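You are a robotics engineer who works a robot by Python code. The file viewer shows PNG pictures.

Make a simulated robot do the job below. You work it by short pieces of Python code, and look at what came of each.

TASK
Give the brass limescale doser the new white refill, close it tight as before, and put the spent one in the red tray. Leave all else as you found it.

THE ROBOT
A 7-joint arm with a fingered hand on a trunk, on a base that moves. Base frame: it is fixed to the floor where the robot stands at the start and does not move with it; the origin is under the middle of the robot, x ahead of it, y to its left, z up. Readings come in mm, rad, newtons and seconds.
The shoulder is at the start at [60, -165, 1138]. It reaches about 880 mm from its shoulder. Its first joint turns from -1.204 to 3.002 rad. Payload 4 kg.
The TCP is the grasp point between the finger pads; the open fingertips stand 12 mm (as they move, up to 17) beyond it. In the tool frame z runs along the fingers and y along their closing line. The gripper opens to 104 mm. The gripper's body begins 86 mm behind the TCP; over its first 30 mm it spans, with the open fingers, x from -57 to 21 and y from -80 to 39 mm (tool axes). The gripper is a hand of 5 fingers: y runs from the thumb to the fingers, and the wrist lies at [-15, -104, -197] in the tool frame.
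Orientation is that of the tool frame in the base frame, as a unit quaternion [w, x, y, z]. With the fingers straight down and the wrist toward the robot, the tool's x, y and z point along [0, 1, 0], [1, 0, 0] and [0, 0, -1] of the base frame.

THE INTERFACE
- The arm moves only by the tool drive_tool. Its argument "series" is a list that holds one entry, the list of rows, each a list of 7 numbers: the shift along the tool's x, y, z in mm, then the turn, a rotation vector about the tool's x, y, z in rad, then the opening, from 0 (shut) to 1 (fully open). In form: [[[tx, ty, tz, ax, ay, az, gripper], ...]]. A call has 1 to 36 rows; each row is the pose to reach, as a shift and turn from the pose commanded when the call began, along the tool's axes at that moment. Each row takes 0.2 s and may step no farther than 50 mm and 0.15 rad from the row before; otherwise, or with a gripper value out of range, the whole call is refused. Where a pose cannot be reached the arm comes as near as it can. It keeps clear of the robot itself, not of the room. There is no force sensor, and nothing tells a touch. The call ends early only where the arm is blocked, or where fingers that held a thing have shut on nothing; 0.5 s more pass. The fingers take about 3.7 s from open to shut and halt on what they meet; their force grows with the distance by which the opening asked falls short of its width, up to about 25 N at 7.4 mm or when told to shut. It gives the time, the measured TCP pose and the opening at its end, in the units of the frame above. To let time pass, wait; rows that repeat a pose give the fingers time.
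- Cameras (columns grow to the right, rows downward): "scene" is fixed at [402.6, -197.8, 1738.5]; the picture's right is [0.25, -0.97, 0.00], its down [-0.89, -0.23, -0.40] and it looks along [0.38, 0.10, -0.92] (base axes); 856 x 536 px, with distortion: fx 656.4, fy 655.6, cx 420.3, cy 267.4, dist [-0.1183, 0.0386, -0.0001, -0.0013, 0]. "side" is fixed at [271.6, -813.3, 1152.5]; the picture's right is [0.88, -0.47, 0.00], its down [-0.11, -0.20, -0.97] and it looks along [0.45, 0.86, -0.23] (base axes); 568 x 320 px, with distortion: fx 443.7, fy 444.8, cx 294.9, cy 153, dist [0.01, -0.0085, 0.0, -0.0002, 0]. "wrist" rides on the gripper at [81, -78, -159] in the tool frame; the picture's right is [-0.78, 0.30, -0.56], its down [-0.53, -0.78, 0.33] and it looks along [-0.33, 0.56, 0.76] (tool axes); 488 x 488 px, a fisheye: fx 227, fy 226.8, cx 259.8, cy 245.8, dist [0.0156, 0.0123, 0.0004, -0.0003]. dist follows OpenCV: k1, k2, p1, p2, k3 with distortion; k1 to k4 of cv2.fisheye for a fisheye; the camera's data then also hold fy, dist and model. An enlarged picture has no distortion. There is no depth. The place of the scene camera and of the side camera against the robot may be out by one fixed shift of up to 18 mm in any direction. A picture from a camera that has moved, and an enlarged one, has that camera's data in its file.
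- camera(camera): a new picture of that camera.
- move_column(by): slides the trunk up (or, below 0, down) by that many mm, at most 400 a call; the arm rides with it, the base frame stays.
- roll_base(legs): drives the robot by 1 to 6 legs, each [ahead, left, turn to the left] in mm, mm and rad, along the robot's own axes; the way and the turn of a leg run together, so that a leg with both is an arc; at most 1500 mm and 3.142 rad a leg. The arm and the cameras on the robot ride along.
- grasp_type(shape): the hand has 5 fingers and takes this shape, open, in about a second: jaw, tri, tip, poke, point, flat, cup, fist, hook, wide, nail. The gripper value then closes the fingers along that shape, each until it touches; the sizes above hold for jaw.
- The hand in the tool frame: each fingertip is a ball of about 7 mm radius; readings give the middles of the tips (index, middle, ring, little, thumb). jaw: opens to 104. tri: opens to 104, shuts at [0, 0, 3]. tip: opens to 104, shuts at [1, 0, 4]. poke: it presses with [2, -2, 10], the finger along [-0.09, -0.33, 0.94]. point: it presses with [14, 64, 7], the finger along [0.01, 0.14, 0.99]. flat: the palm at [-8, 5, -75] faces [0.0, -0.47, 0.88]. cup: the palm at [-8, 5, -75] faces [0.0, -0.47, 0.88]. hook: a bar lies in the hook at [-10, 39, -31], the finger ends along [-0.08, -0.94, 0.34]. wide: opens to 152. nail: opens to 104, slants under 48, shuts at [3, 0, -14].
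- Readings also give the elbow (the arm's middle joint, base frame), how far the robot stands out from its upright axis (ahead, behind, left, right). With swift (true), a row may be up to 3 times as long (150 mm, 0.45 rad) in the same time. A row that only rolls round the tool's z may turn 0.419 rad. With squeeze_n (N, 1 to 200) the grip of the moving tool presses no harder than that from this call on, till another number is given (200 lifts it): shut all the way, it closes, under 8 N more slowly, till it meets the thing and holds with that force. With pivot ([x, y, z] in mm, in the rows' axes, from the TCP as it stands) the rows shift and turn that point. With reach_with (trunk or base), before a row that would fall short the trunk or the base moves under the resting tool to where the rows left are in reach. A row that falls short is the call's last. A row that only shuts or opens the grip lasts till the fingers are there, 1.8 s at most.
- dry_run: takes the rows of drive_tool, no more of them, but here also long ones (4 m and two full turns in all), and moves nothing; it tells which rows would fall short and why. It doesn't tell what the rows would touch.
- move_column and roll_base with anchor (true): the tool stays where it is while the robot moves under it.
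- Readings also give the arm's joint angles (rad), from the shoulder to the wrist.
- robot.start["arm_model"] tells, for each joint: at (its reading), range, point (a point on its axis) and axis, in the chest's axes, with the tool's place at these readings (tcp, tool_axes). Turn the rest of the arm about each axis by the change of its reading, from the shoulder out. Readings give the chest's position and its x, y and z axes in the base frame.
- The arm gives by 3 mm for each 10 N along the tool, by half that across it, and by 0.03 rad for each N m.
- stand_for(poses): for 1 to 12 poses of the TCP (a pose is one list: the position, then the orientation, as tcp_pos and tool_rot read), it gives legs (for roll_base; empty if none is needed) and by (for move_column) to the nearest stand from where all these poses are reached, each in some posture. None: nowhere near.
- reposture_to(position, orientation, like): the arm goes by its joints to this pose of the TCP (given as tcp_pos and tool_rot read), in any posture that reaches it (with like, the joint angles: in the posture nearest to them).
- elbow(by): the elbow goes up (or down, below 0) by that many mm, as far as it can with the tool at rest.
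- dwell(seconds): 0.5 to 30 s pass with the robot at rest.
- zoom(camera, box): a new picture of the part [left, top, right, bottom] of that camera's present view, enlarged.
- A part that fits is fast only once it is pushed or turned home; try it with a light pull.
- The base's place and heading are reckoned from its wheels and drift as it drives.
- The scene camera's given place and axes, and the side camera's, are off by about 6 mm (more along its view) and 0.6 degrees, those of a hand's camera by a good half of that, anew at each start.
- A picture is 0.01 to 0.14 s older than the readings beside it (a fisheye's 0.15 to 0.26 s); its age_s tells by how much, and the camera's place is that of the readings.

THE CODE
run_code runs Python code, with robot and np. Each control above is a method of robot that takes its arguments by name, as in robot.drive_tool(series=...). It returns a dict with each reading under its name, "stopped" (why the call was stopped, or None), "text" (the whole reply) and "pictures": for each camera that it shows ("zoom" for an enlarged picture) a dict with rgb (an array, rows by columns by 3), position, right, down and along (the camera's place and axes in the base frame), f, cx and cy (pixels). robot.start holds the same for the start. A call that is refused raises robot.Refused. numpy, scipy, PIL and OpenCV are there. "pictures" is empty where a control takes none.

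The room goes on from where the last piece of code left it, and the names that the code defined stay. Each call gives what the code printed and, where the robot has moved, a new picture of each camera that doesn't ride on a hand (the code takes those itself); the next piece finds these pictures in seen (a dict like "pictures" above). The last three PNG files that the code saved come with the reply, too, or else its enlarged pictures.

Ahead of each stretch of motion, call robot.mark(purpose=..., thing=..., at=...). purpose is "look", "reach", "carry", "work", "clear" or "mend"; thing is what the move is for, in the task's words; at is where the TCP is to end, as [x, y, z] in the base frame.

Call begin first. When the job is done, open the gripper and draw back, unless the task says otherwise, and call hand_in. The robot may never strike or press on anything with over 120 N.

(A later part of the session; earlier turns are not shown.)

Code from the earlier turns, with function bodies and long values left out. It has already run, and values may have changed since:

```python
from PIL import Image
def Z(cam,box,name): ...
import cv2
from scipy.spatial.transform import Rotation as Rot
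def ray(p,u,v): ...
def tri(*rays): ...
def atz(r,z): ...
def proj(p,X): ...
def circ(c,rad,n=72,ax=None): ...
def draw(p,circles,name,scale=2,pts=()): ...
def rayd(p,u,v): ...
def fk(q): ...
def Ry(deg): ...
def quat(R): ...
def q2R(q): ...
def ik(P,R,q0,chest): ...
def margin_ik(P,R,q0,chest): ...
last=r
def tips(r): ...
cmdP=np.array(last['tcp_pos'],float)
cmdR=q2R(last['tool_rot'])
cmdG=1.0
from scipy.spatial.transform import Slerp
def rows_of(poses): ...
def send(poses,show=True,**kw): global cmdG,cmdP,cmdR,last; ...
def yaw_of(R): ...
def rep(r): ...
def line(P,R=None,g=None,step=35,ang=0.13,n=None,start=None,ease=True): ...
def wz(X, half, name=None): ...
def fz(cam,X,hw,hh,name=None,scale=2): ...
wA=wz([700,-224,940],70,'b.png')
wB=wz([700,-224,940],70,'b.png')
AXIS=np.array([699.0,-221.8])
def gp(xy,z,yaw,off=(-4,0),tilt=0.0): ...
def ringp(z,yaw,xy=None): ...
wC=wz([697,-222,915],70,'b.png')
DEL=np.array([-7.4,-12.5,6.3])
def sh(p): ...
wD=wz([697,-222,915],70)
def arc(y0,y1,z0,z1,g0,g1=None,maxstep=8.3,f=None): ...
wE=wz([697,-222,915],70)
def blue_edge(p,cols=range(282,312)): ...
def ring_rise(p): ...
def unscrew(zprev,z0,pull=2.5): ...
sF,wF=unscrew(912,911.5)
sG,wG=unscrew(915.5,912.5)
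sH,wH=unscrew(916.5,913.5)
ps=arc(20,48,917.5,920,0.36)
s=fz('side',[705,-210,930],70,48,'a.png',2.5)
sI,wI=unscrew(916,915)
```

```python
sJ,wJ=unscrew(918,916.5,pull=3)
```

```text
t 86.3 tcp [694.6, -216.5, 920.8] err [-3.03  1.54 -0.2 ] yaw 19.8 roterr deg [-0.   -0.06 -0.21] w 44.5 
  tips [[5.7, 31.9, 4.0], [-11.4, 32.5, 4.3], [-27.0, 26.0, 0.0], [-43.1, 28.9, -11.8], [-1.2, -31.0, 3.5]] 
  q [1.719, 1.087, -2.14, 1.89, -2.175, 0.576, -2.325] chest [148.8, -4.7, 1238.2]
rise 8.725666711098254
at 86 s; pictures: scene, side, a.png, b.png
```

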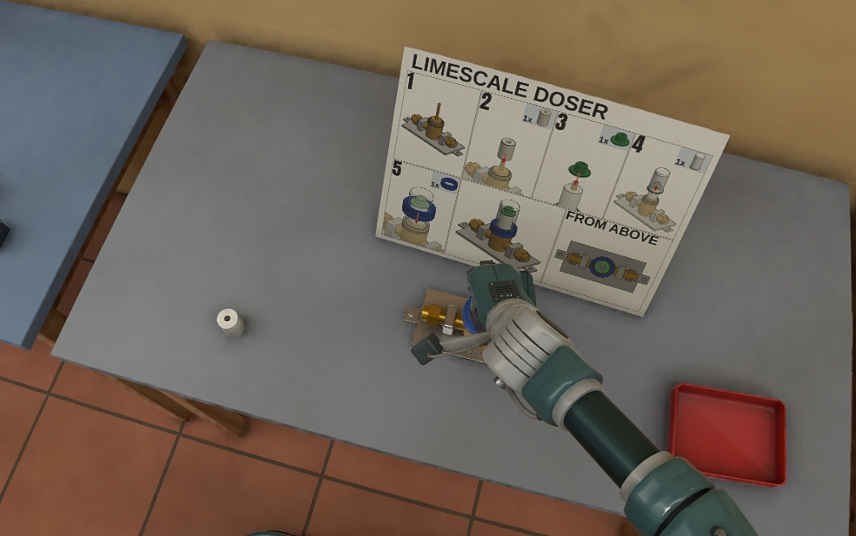

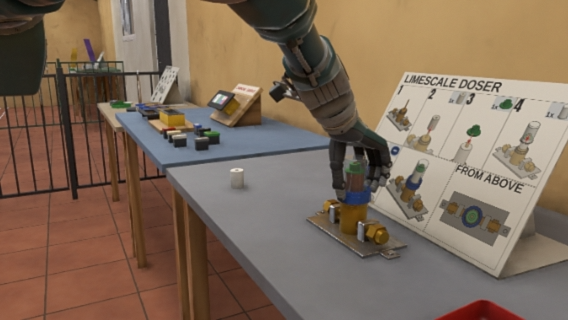

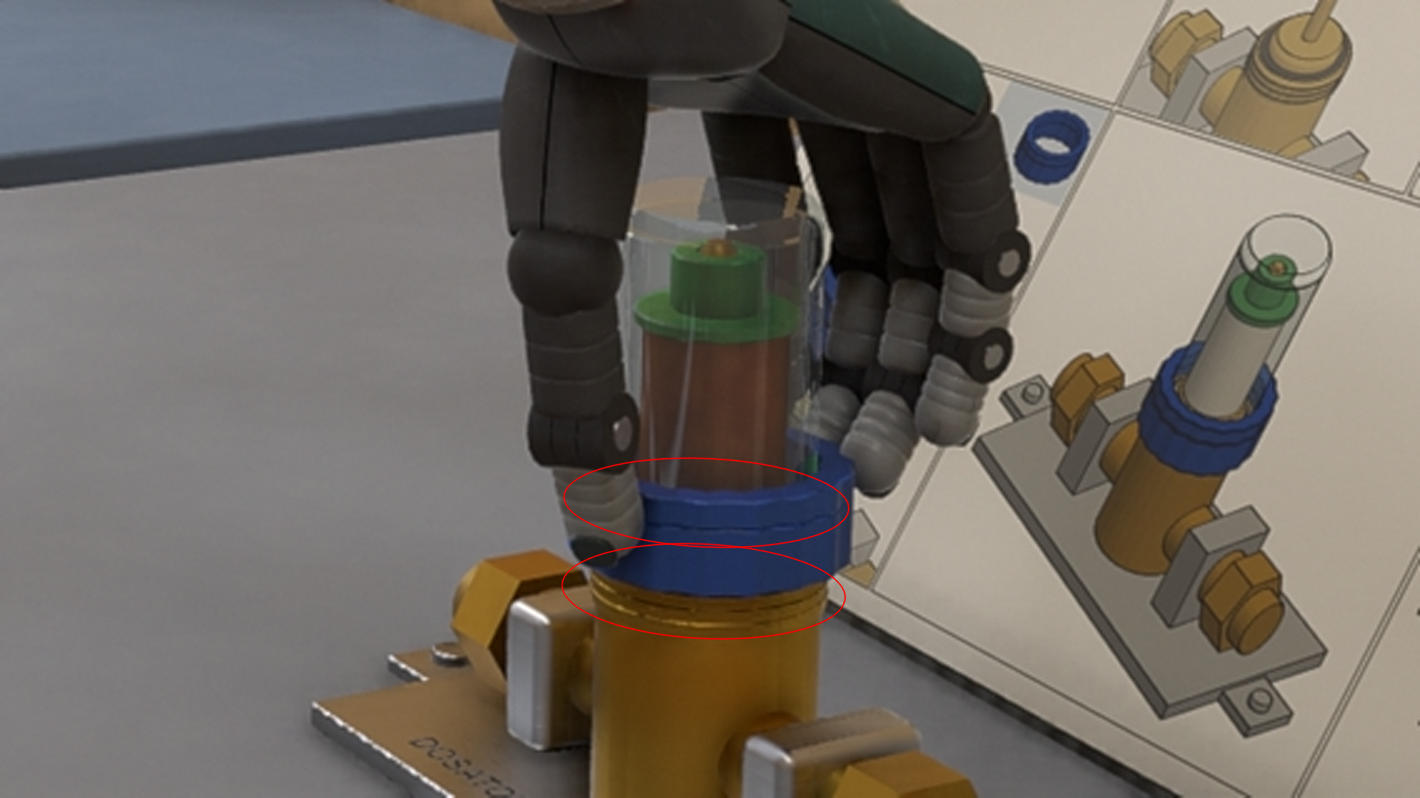

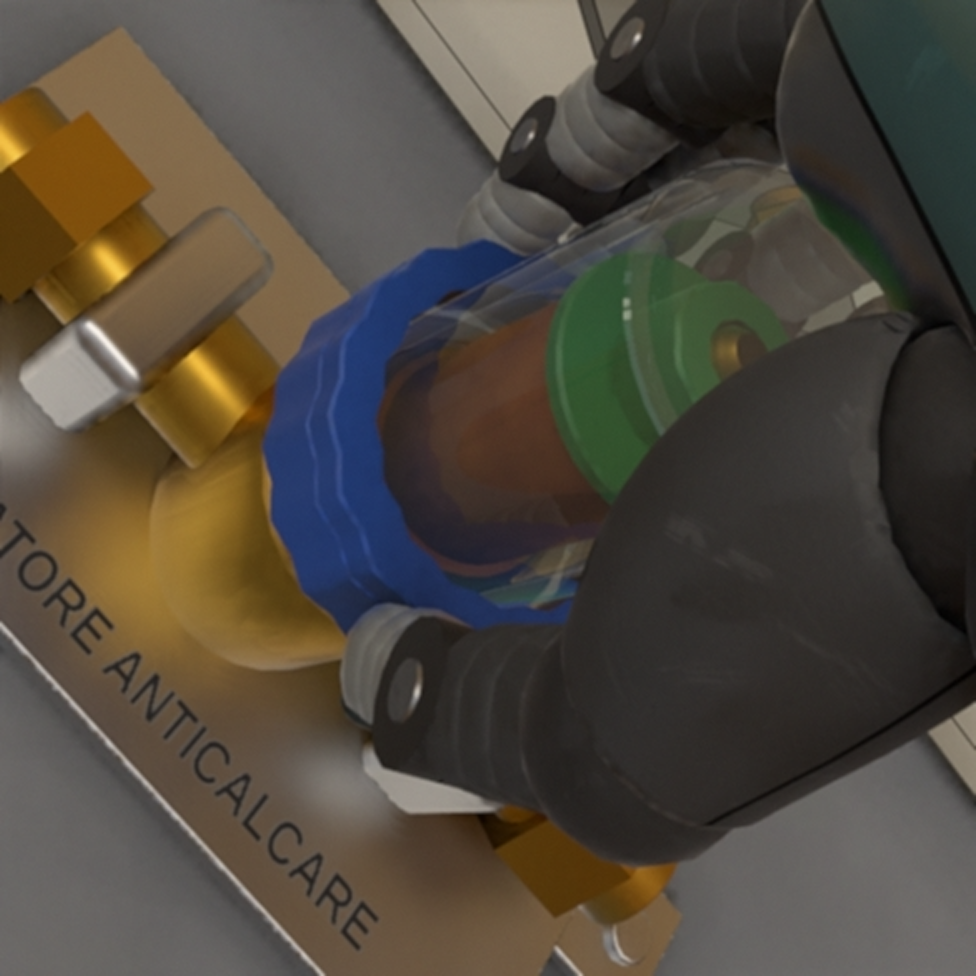

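```python
sK,wK=unscrew(920,917.5,pull=3)
```

```text
t 99.2 tcp [695.1, -217.5, 923.7] err [-2.53  0.54  1.7 ] yaw 19.5 roterr deg [ 0.22  0.06 -0.46] w 43.0 
  tips [[5.9, 29.7, 5.1], [-11.3, 30.8, 4.8], [-28.2, 22.6, -0.2], [-42.7, 24.9, -11.5], [0.2, -32.8, 3.3]] 
  q [1.756, 1.084, -2.168, 1.895, -2.157, 0.576, -2.321] chest [148.6, -2.6, 1235.9]
rise 12.970884103564757
at 99 s; pictures: scene, side, a.png, b.png
```

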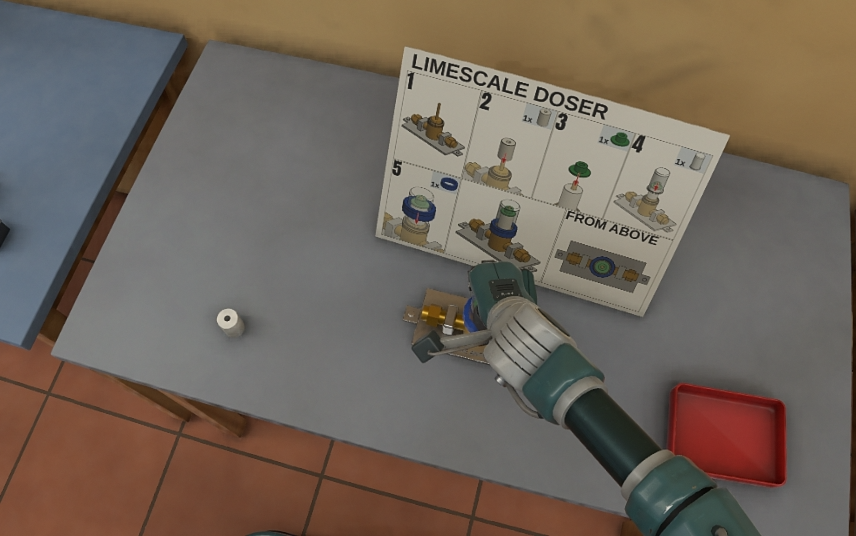

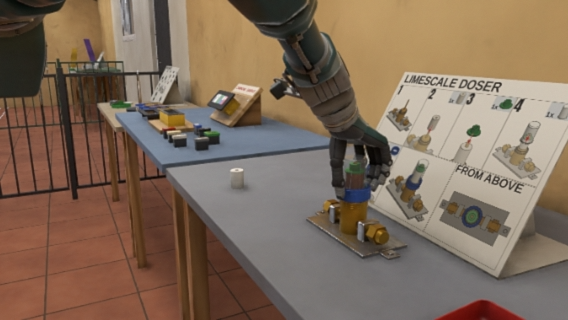

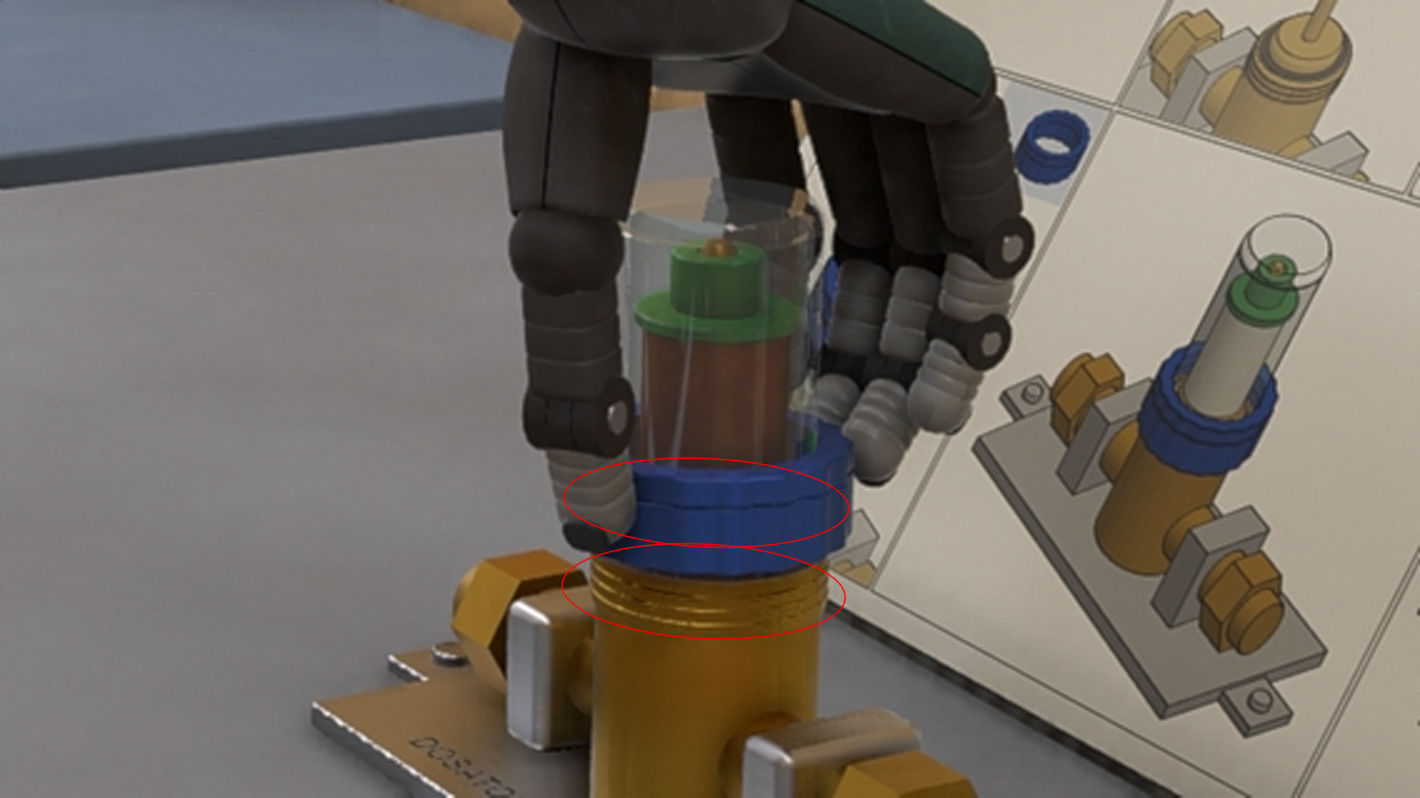

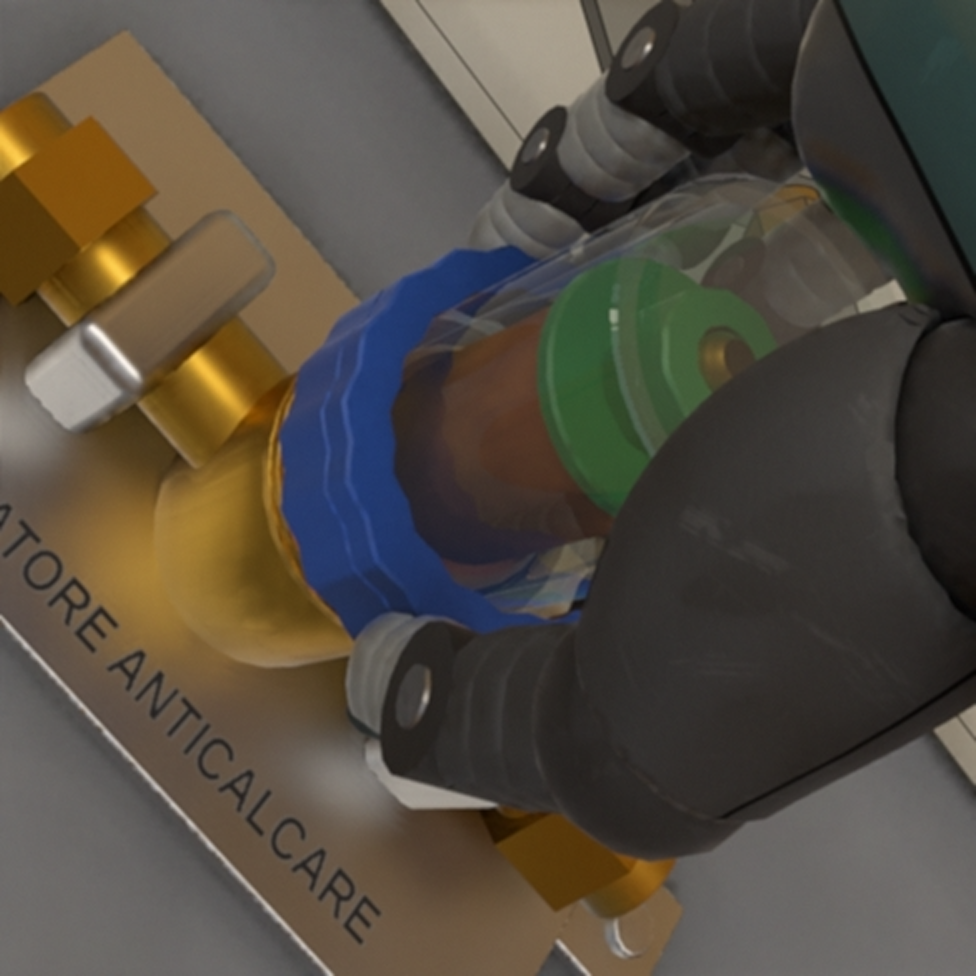

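```python
robot.mark(purpose='carry',thing='blue ring of the limescale doser',at=ringp(1012,20)[0].tolist())
send(line(*ringp(947,20),step=8))
s=fz('side',[705,-210,930],70,48,'a.png',2.5);print(ring_rise(s))
w=wz([697,-222,935],70,'b.png')
```

```text
t 100.4 tcp [694.8, -217.9, 947.4] err [-2.83  0.14  0.4 ] yaw 19.5 roterr deg [ 0.06  0.03 -0.46] w 43.0 
  tips [[6.2, 29.1, 4.3], [-11.3, 30.8, 4.8], [-28.2, 22.6, -0.2], [-42.7, 24.9, -11.5], [0.1, -33.3, 3.2]] 
  q [1.813, 1.1, -2.161, 1.916, -2.077, 0.618, -2.381] chest [148.2, -2.8, 1235.9]
38.2150689681925
at 100 s; pictures: scene, side, a.png, b.png
```

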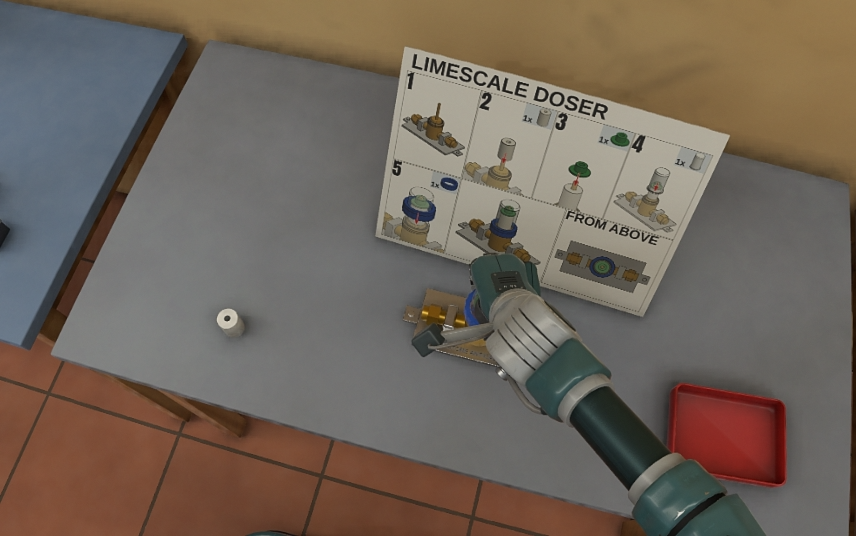

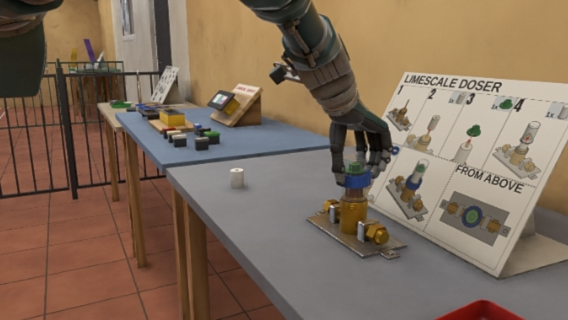

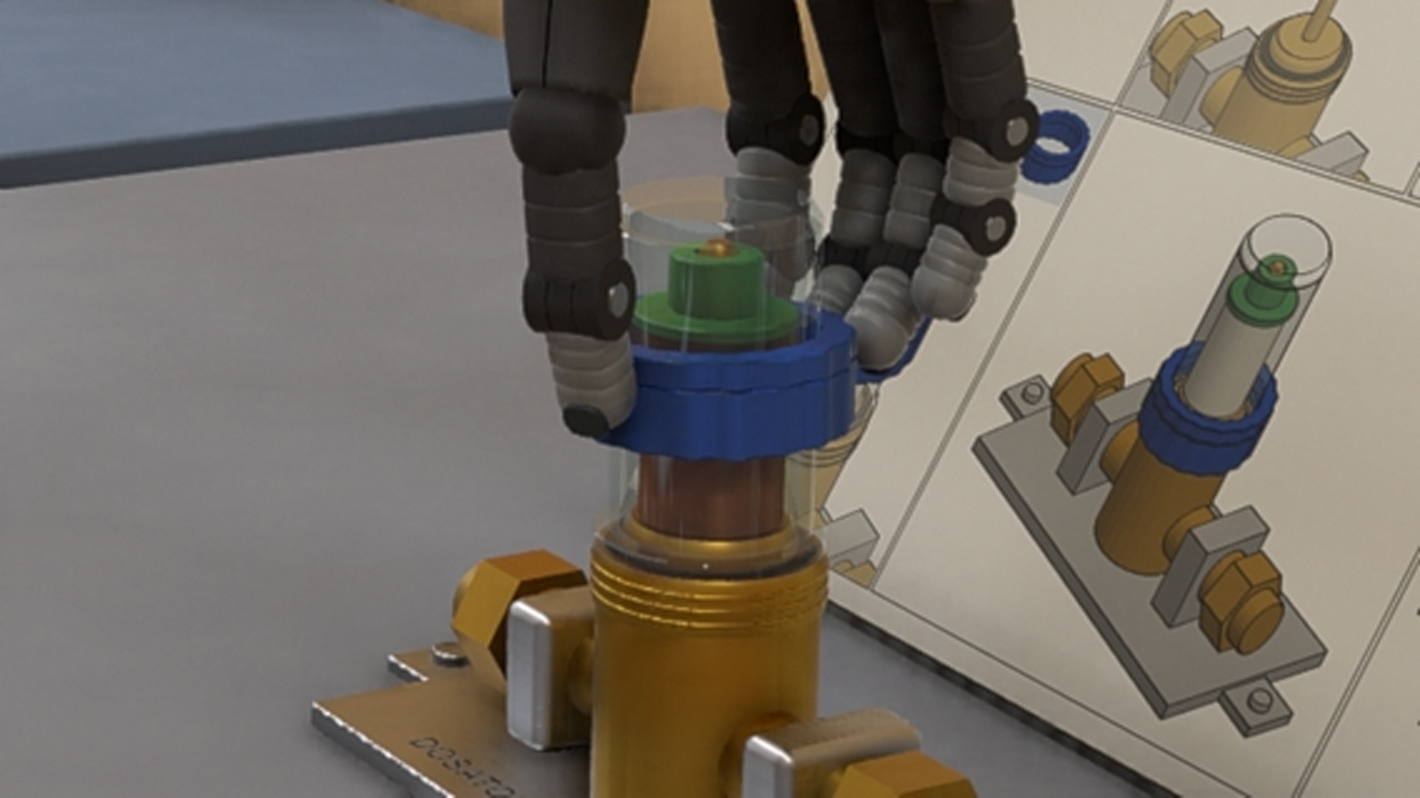

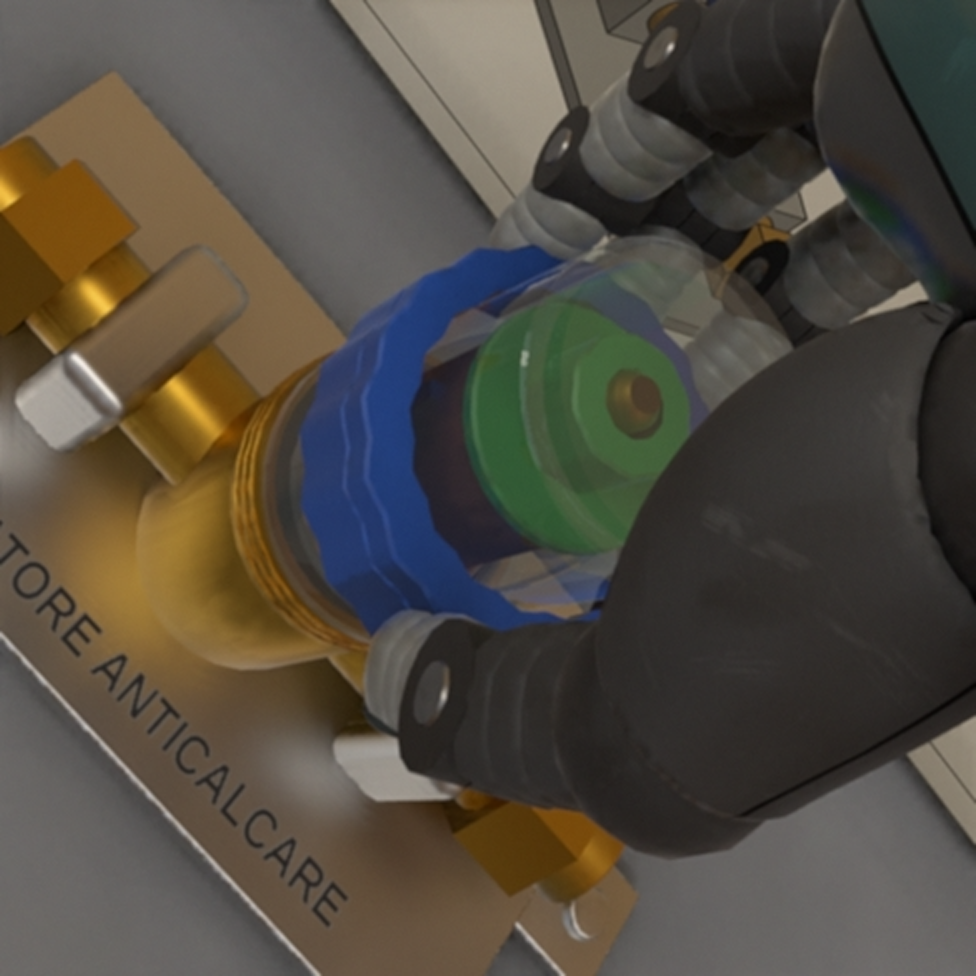

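```python
xy=AXIS+[1.0,0.0]
send([(*ringp(953,20,xy),0.36)]+line(*ringp(1008,20,xy),step=12,start=(*ringp(953,20,xy),0.36)))
s=fz('side',[705,-210,960],80,58,'a.png',2.5)
w=wz([697,-222,990],70,'b.png');wRingHeld=w
```

```text
t 102.8 tcp [696.1, -216.7, 1009.4] err [-2.53  1.34  1.4 ] yaw 19.5 roterr deg [ 0.06  0.03 -0.46] w 43.0 
  tips [[6.2, 29.1, 4.3], [-11.3, 30.8, 4.8], [-28.2, 22.6, -0.2], [-42.7, 24.9, -11.5], [0.1, -33.3, 3.2]] 
  q [1.932, 1.129, -2.11, 1.948, -1.897, 0.733, -2.503] chest [148.1, -2.9, 1235.9]
at 103 s; pictures: scene, side, a.png, b.png
```

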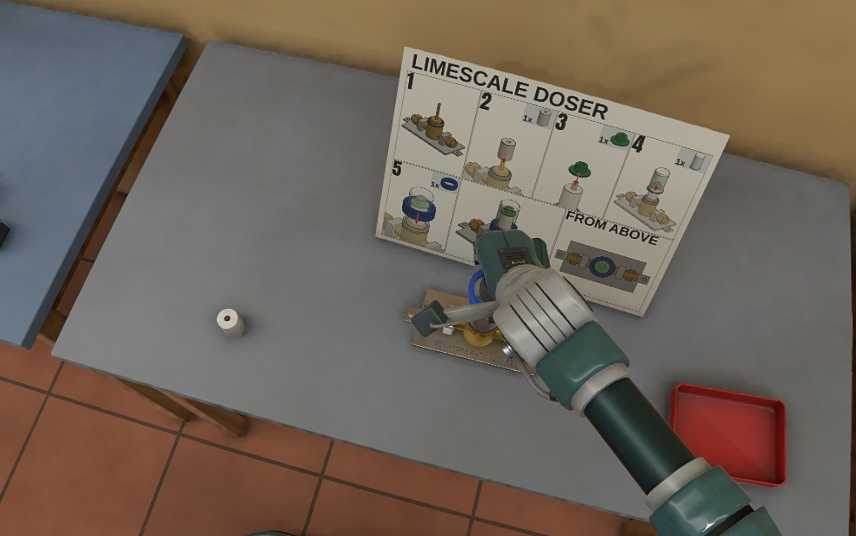

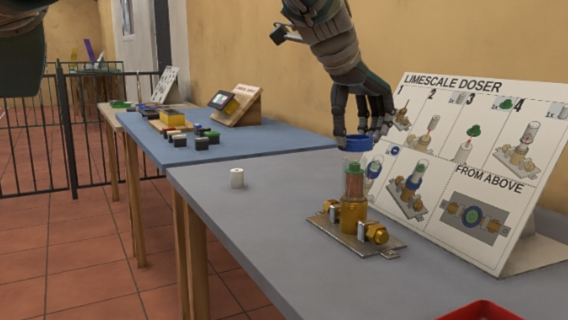

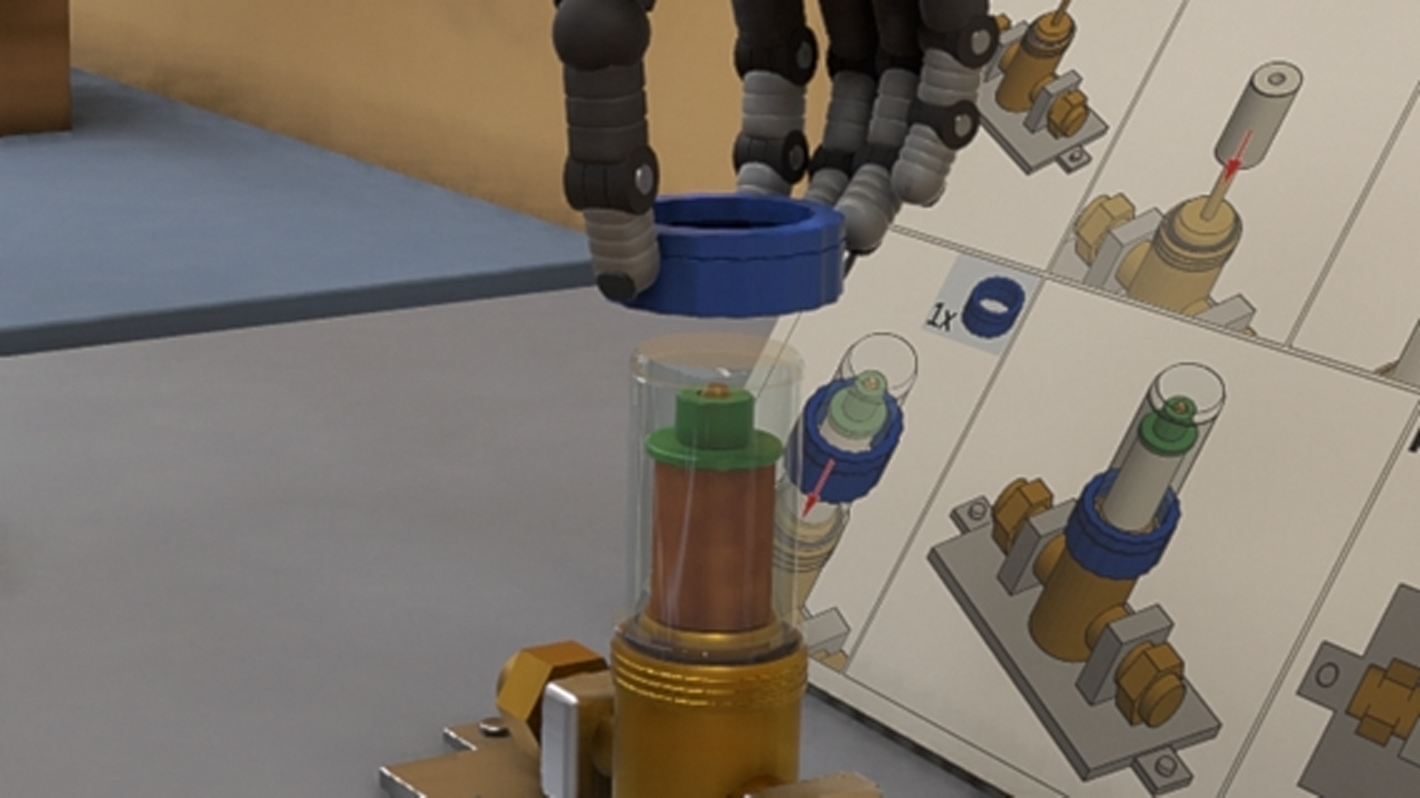

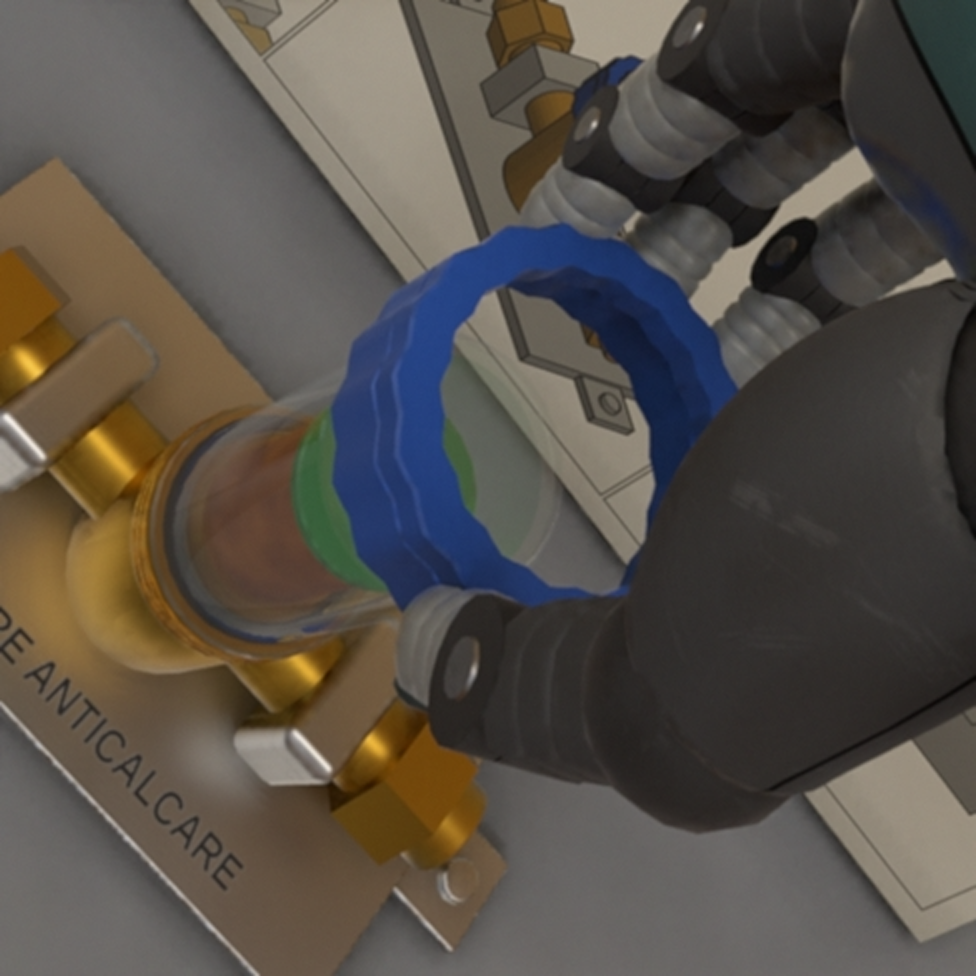

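```python
def path(way,step=32,ang=0.13,end=7,start=10,blend=25):
    # way: list of (P,R,g); corners are rounded, speed eases at both ends
    pts=[(cmdP,cmdR,cmdG)]+[(np.array(p,float),r,g) for p,r,g in way]
    L=[0]
    for a,b in zip(pts[:-1],pts[1:]):
        L.append(L[-1]+max(np.linalg.norm(b[0]-a[0]),Rot.from_matrix(b[1]@a[1].T).magnitude()/ang*step,1e-3))
    L=np.array(L);Ps=np.array([p[0] for p in pts]);sl=Slerp(L,Rot.from_matrix(np.array([p[1] for p in pts])));G=[p[2] for p in pts]
    lin=lambda s:np.array([np.interp(s,L,Ps[:,k]) for k in range(3)])
    def pos(s):
        for i in range(1,len(L)-1):
            b=min(blend,(L[i]-L[i-1])/2,(L[i+1]-L[i])/2)
            if abs(s-L[i])<b:
                t=(s-L[i]+b)/(2*b);return (1-t)**2*lin(L[i]-b)+2*t*(1-t)*Ps[i]+t*t*lin(L[i]+b)
        return lin(s)
    ss=np.linspace(0,L[-1],2000)
    v=np.minimum(step,np.minimum(np.sqrt((start*.6)**2+2*9*ss),np.sqrt((end*.5)**2+2*5*(L[-1]-ss))))
    T=np.r_[0,np.cumsum(np.diff(ss)/v[1:])];n=int(np.ceil(T[-1]))
    S=np.clip(np.interp(np.linspace(0,T[-1],n+1)[1:],T,ss),0,L[-1])
    return [(pos(s),sl(s).as_matrix(),float(np.interp(s,L,G))) for s in S]
RINGXY=np.array([595.,-115])
robot.mark(purpose='carry',thing='blue ring of the limescale doser',at=ringp(856,10,RINGXY)[0].tolist())
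ps=path([(*ringp(1010,16,[645,-167]),.36),(*ringp(930,10,RINGXY),.36),(*ringp(856,10,RINGXY),.36)],end=4)
print(len(ps),robot.dry_run(series=[rows_of(ps)])['text'][:200])
if 'every row' in robot.dry_run(series=[rows_of(ps)])['text']: send(ps)
s=fz('side',np.r_[RINGXY,860]-DEL,50,32)
draw(sh(s),[((RINGXY[0]-2,RINGXY[1],841.3),29.5)],'a.png',2.5)
w=wz([*RINGXY,850],70,'b.png')
```

```text
13 every row is in reach
fingertips at the last pose, as now bent (base frame): [[619.0, -99.0, 854.0], [624.0, -115.0, 854.0], [619.0, -134.0, 858.0], [624.0, -148.0, 870.0], [558.0, -116.0, 853.0]]
t 105.7 tcp [591.8, -108.4, 858.7] err [-2.51  2.66  2.7 ] yaw 10.0 roterr deg [ 0.03  0.04 -0.02] w 43.3 
  tips [[6.2, 29.1, 4.3], [-10.8, 30.0, 4.3], [-28.2, 22.6, -0.2], [-42.7, 24.9, -11.5], [0.1, -33.3, 3.2]] 
  q [1.47, 0.887, -2.133, 2.199, -2.8, 1.033, -1.497] chest [148.8, -3.0, 1238.1]
at 106 s; pictures: scene, side, a.png, b.png
```

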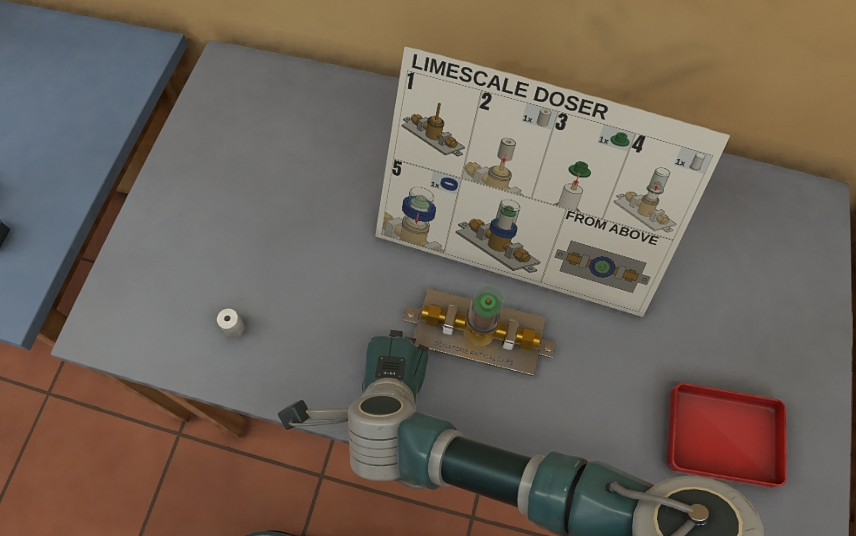

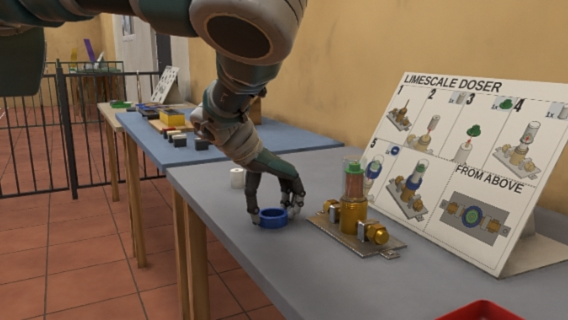

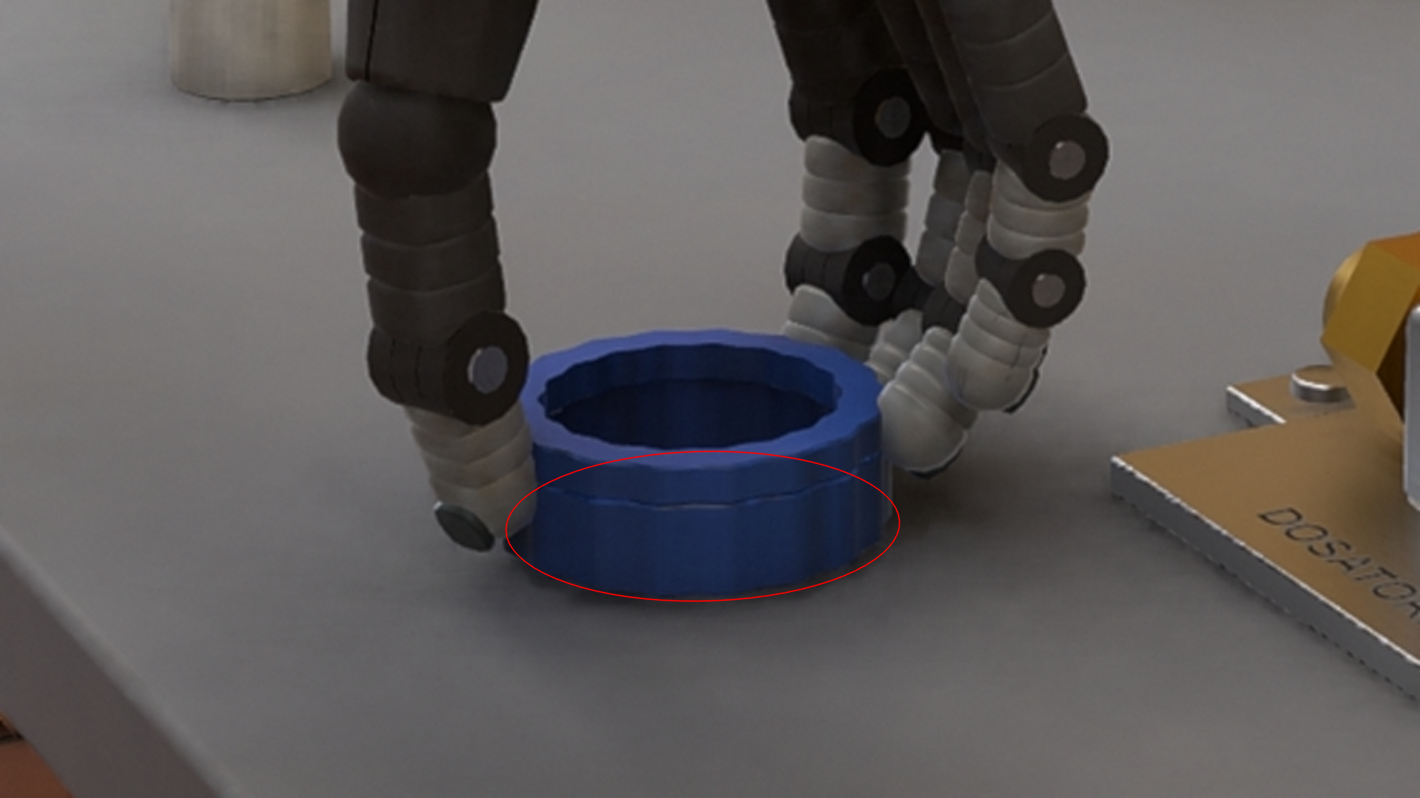

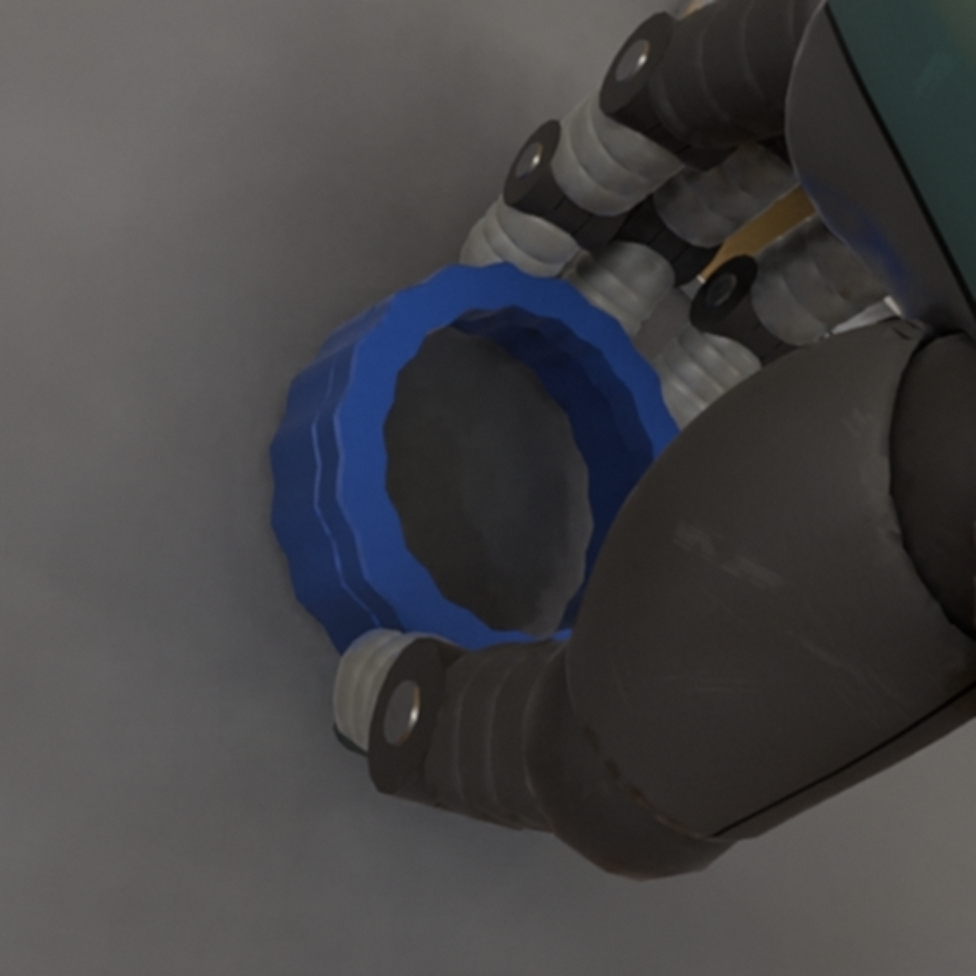

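```python
scCup=fz('scene',[705,-210,930],50,36,'c.png',1.5)
robot.mark(purpose='clear',thing='blue ring of the limescale doser',at=ringp(900,10,RINGXY)[0].tolist())
send([(*ringp(856,10,RINGXY),0.68)],show=False)
send(path([(*gp(RINGXY,900,8,(0,0)),0.72)],end=20),show=False)
robot.mark(purpose='reach',thing='clear cup of the limescale doser',at=[*AXIS,962])
last=robot.grasp_type(shape='tri');cmdG=1.0
YW=5
def tp(z,xy=None,yaw=None): return gp(AXIS if xy is None else xy,z,YW if yaw is None else yaw,(0,0))
send(path([(*tp(1012,[615,-135]),0.85),(*tp(1012),0.65),(*tp(1000),0.62)]))
s=fz('side',[705,-210,960],80,58,'a.png',2.5)
w=wz([697,-222,960],60,'b.png');wCup0=w
```

```text
t 112.4 tcp [697.1, -222.0, 1001.7] err [-1.9 -0.2  1.7] yaw 5.0 roterr deg [-0.32 -0.01  0.03] w 62.3 
  tips [[9.5, 38.8, 4.1], [-8.9, 38.7, 4.1], [-25.2, -6.6, -54.8], [-35.0, -7.9, -61.8], [0.1, -40.3, 2.8]] 
  q [1.857, 1.096, -2.042, 1.981, -2.098, 0.908, -2.124] chest [148.8, -4.5, 1239.2]
at 112 s; pictures: scene, side, c.png, a.png, b.png
```

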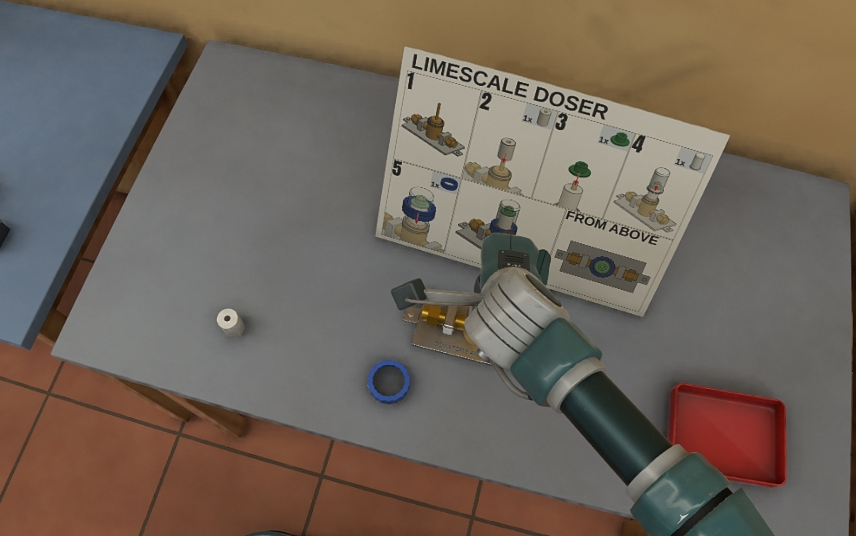

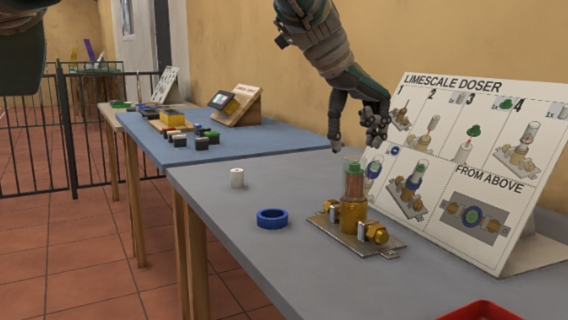

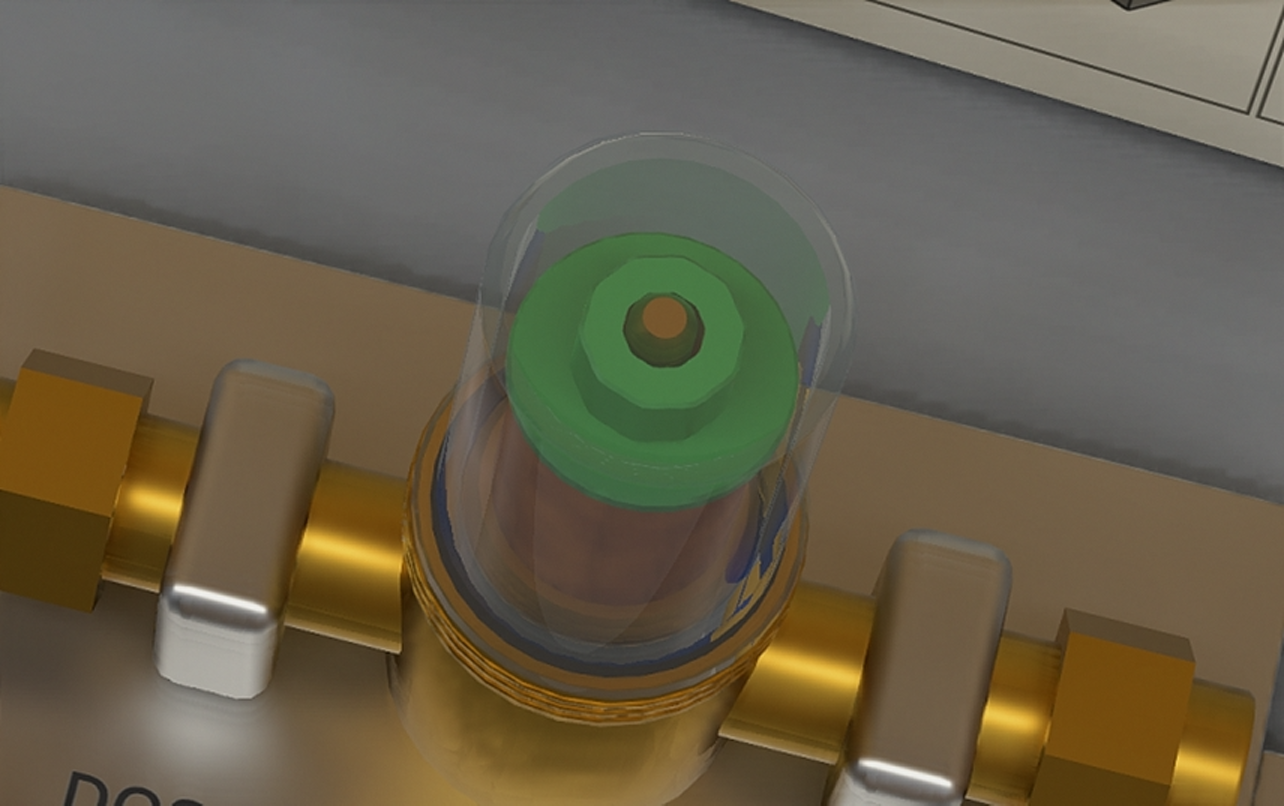

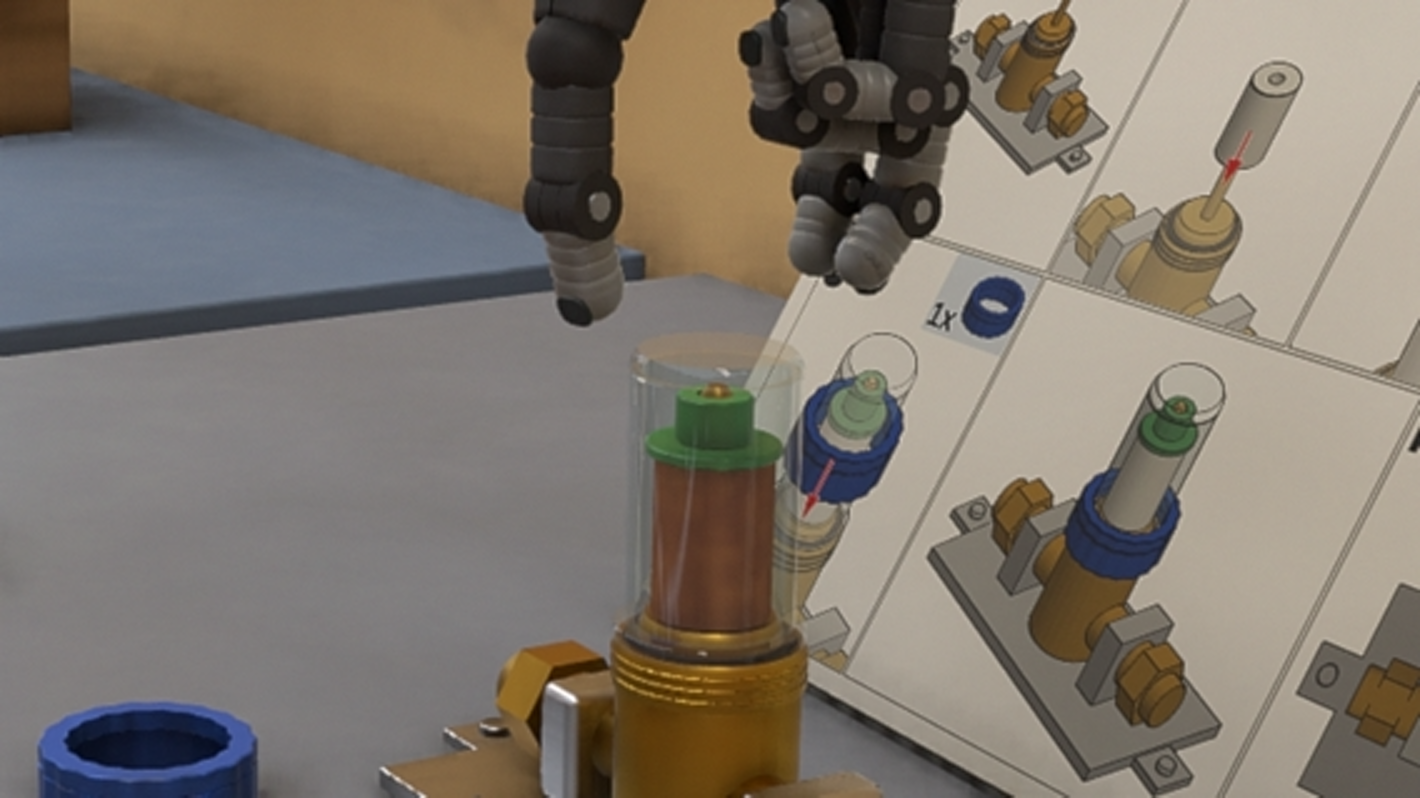

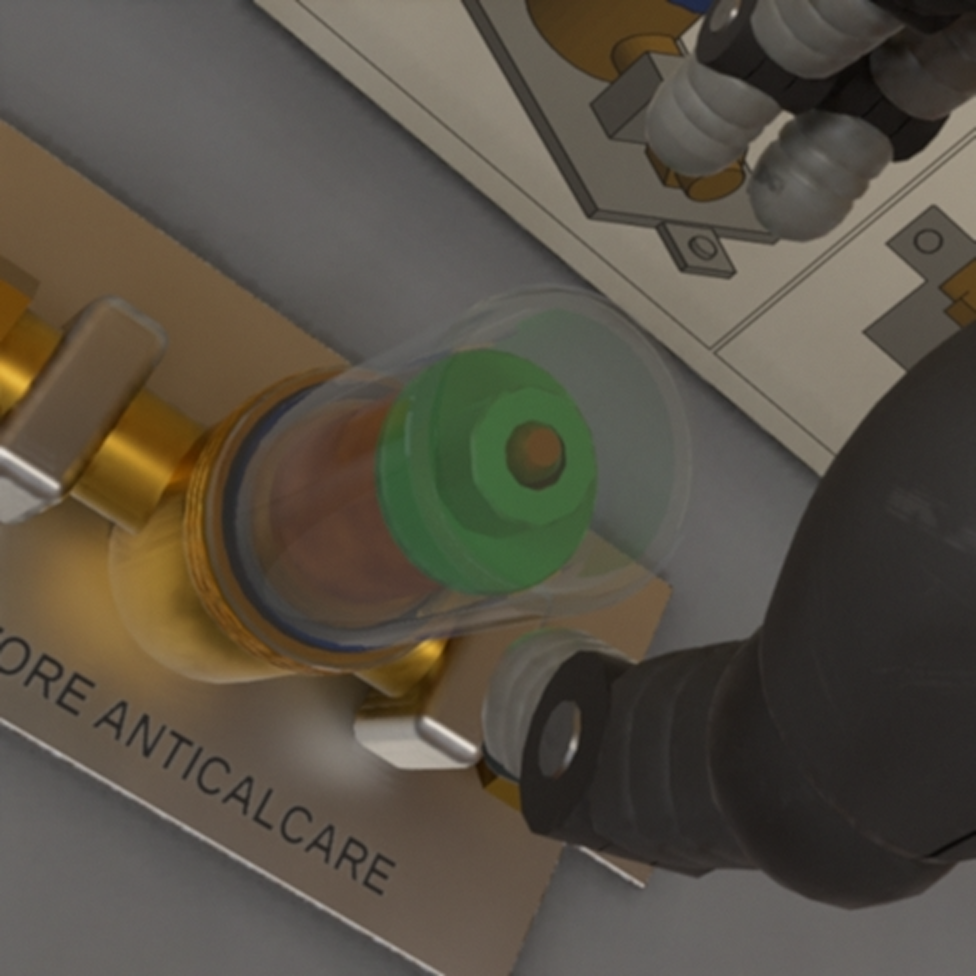

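```python
Ws=[wA,wB,wC,wD,wE,wF,wG,wH,wI,wJ,wK,wRingHeld,wCup0]
CP=np.mean([w_['R'].T@(w_['position']-w_['tcp']) for w_ in Ws],0)
CR=Rot.from_matrix(np.array([w_['R'].T@np.c_[w_['right'],w_['down'],w_['along']] for w_ in Ws])).mean().as_matrix()
print(CP,np.std([w_['R'].T@(w_['position']-w_['tcp']) for w_ in Ws],0));print(CR*100)
def tc(w_,dp=np.zeros(3)):
    q=dict(w_);q['position']=CP+dp;q['right'],q['down'],q['along']=CR.T;return q
t=tc(wCup0)
print('stem in tool',atz(ray(t,542/2,446/2),1001.3-970))
ft=np.array(last['fingertips'])
im=cv2.resize(t['rgb'],None,fx=2,fy=2,interpolation=cv2.INTER_CUBIC)
for X in ft[[0,1,4]]:
    u=proj(t,X)[0]*2;rad=7.3*t['f']/((X-CP)@CR[:,2])*2
    cv2.circle(im,(int(u[0]),int(u[1])),int(rad),(255,0,0),1,cv2.LINE_AA)
for z in (0,31.3):
    u=proj(t,[0,0,z])[0]*2;cv2.circle(im,(int(u[0]),int(u[1])),3,(255,0,0),-1)
Image.fromarray(im).save('a.png')
```

```text
[  81.17  -78.5  -158.74] [0.91 0.71 0.56]
[[-77.62 -53.45 -33.44]
 [ 29.52 -77.68  55.63]
 [-55.71  33.3   76.08]]
stem in tool [ 0.18 -1.37 31.3 ]
at 112 s; pictures: a.png
```

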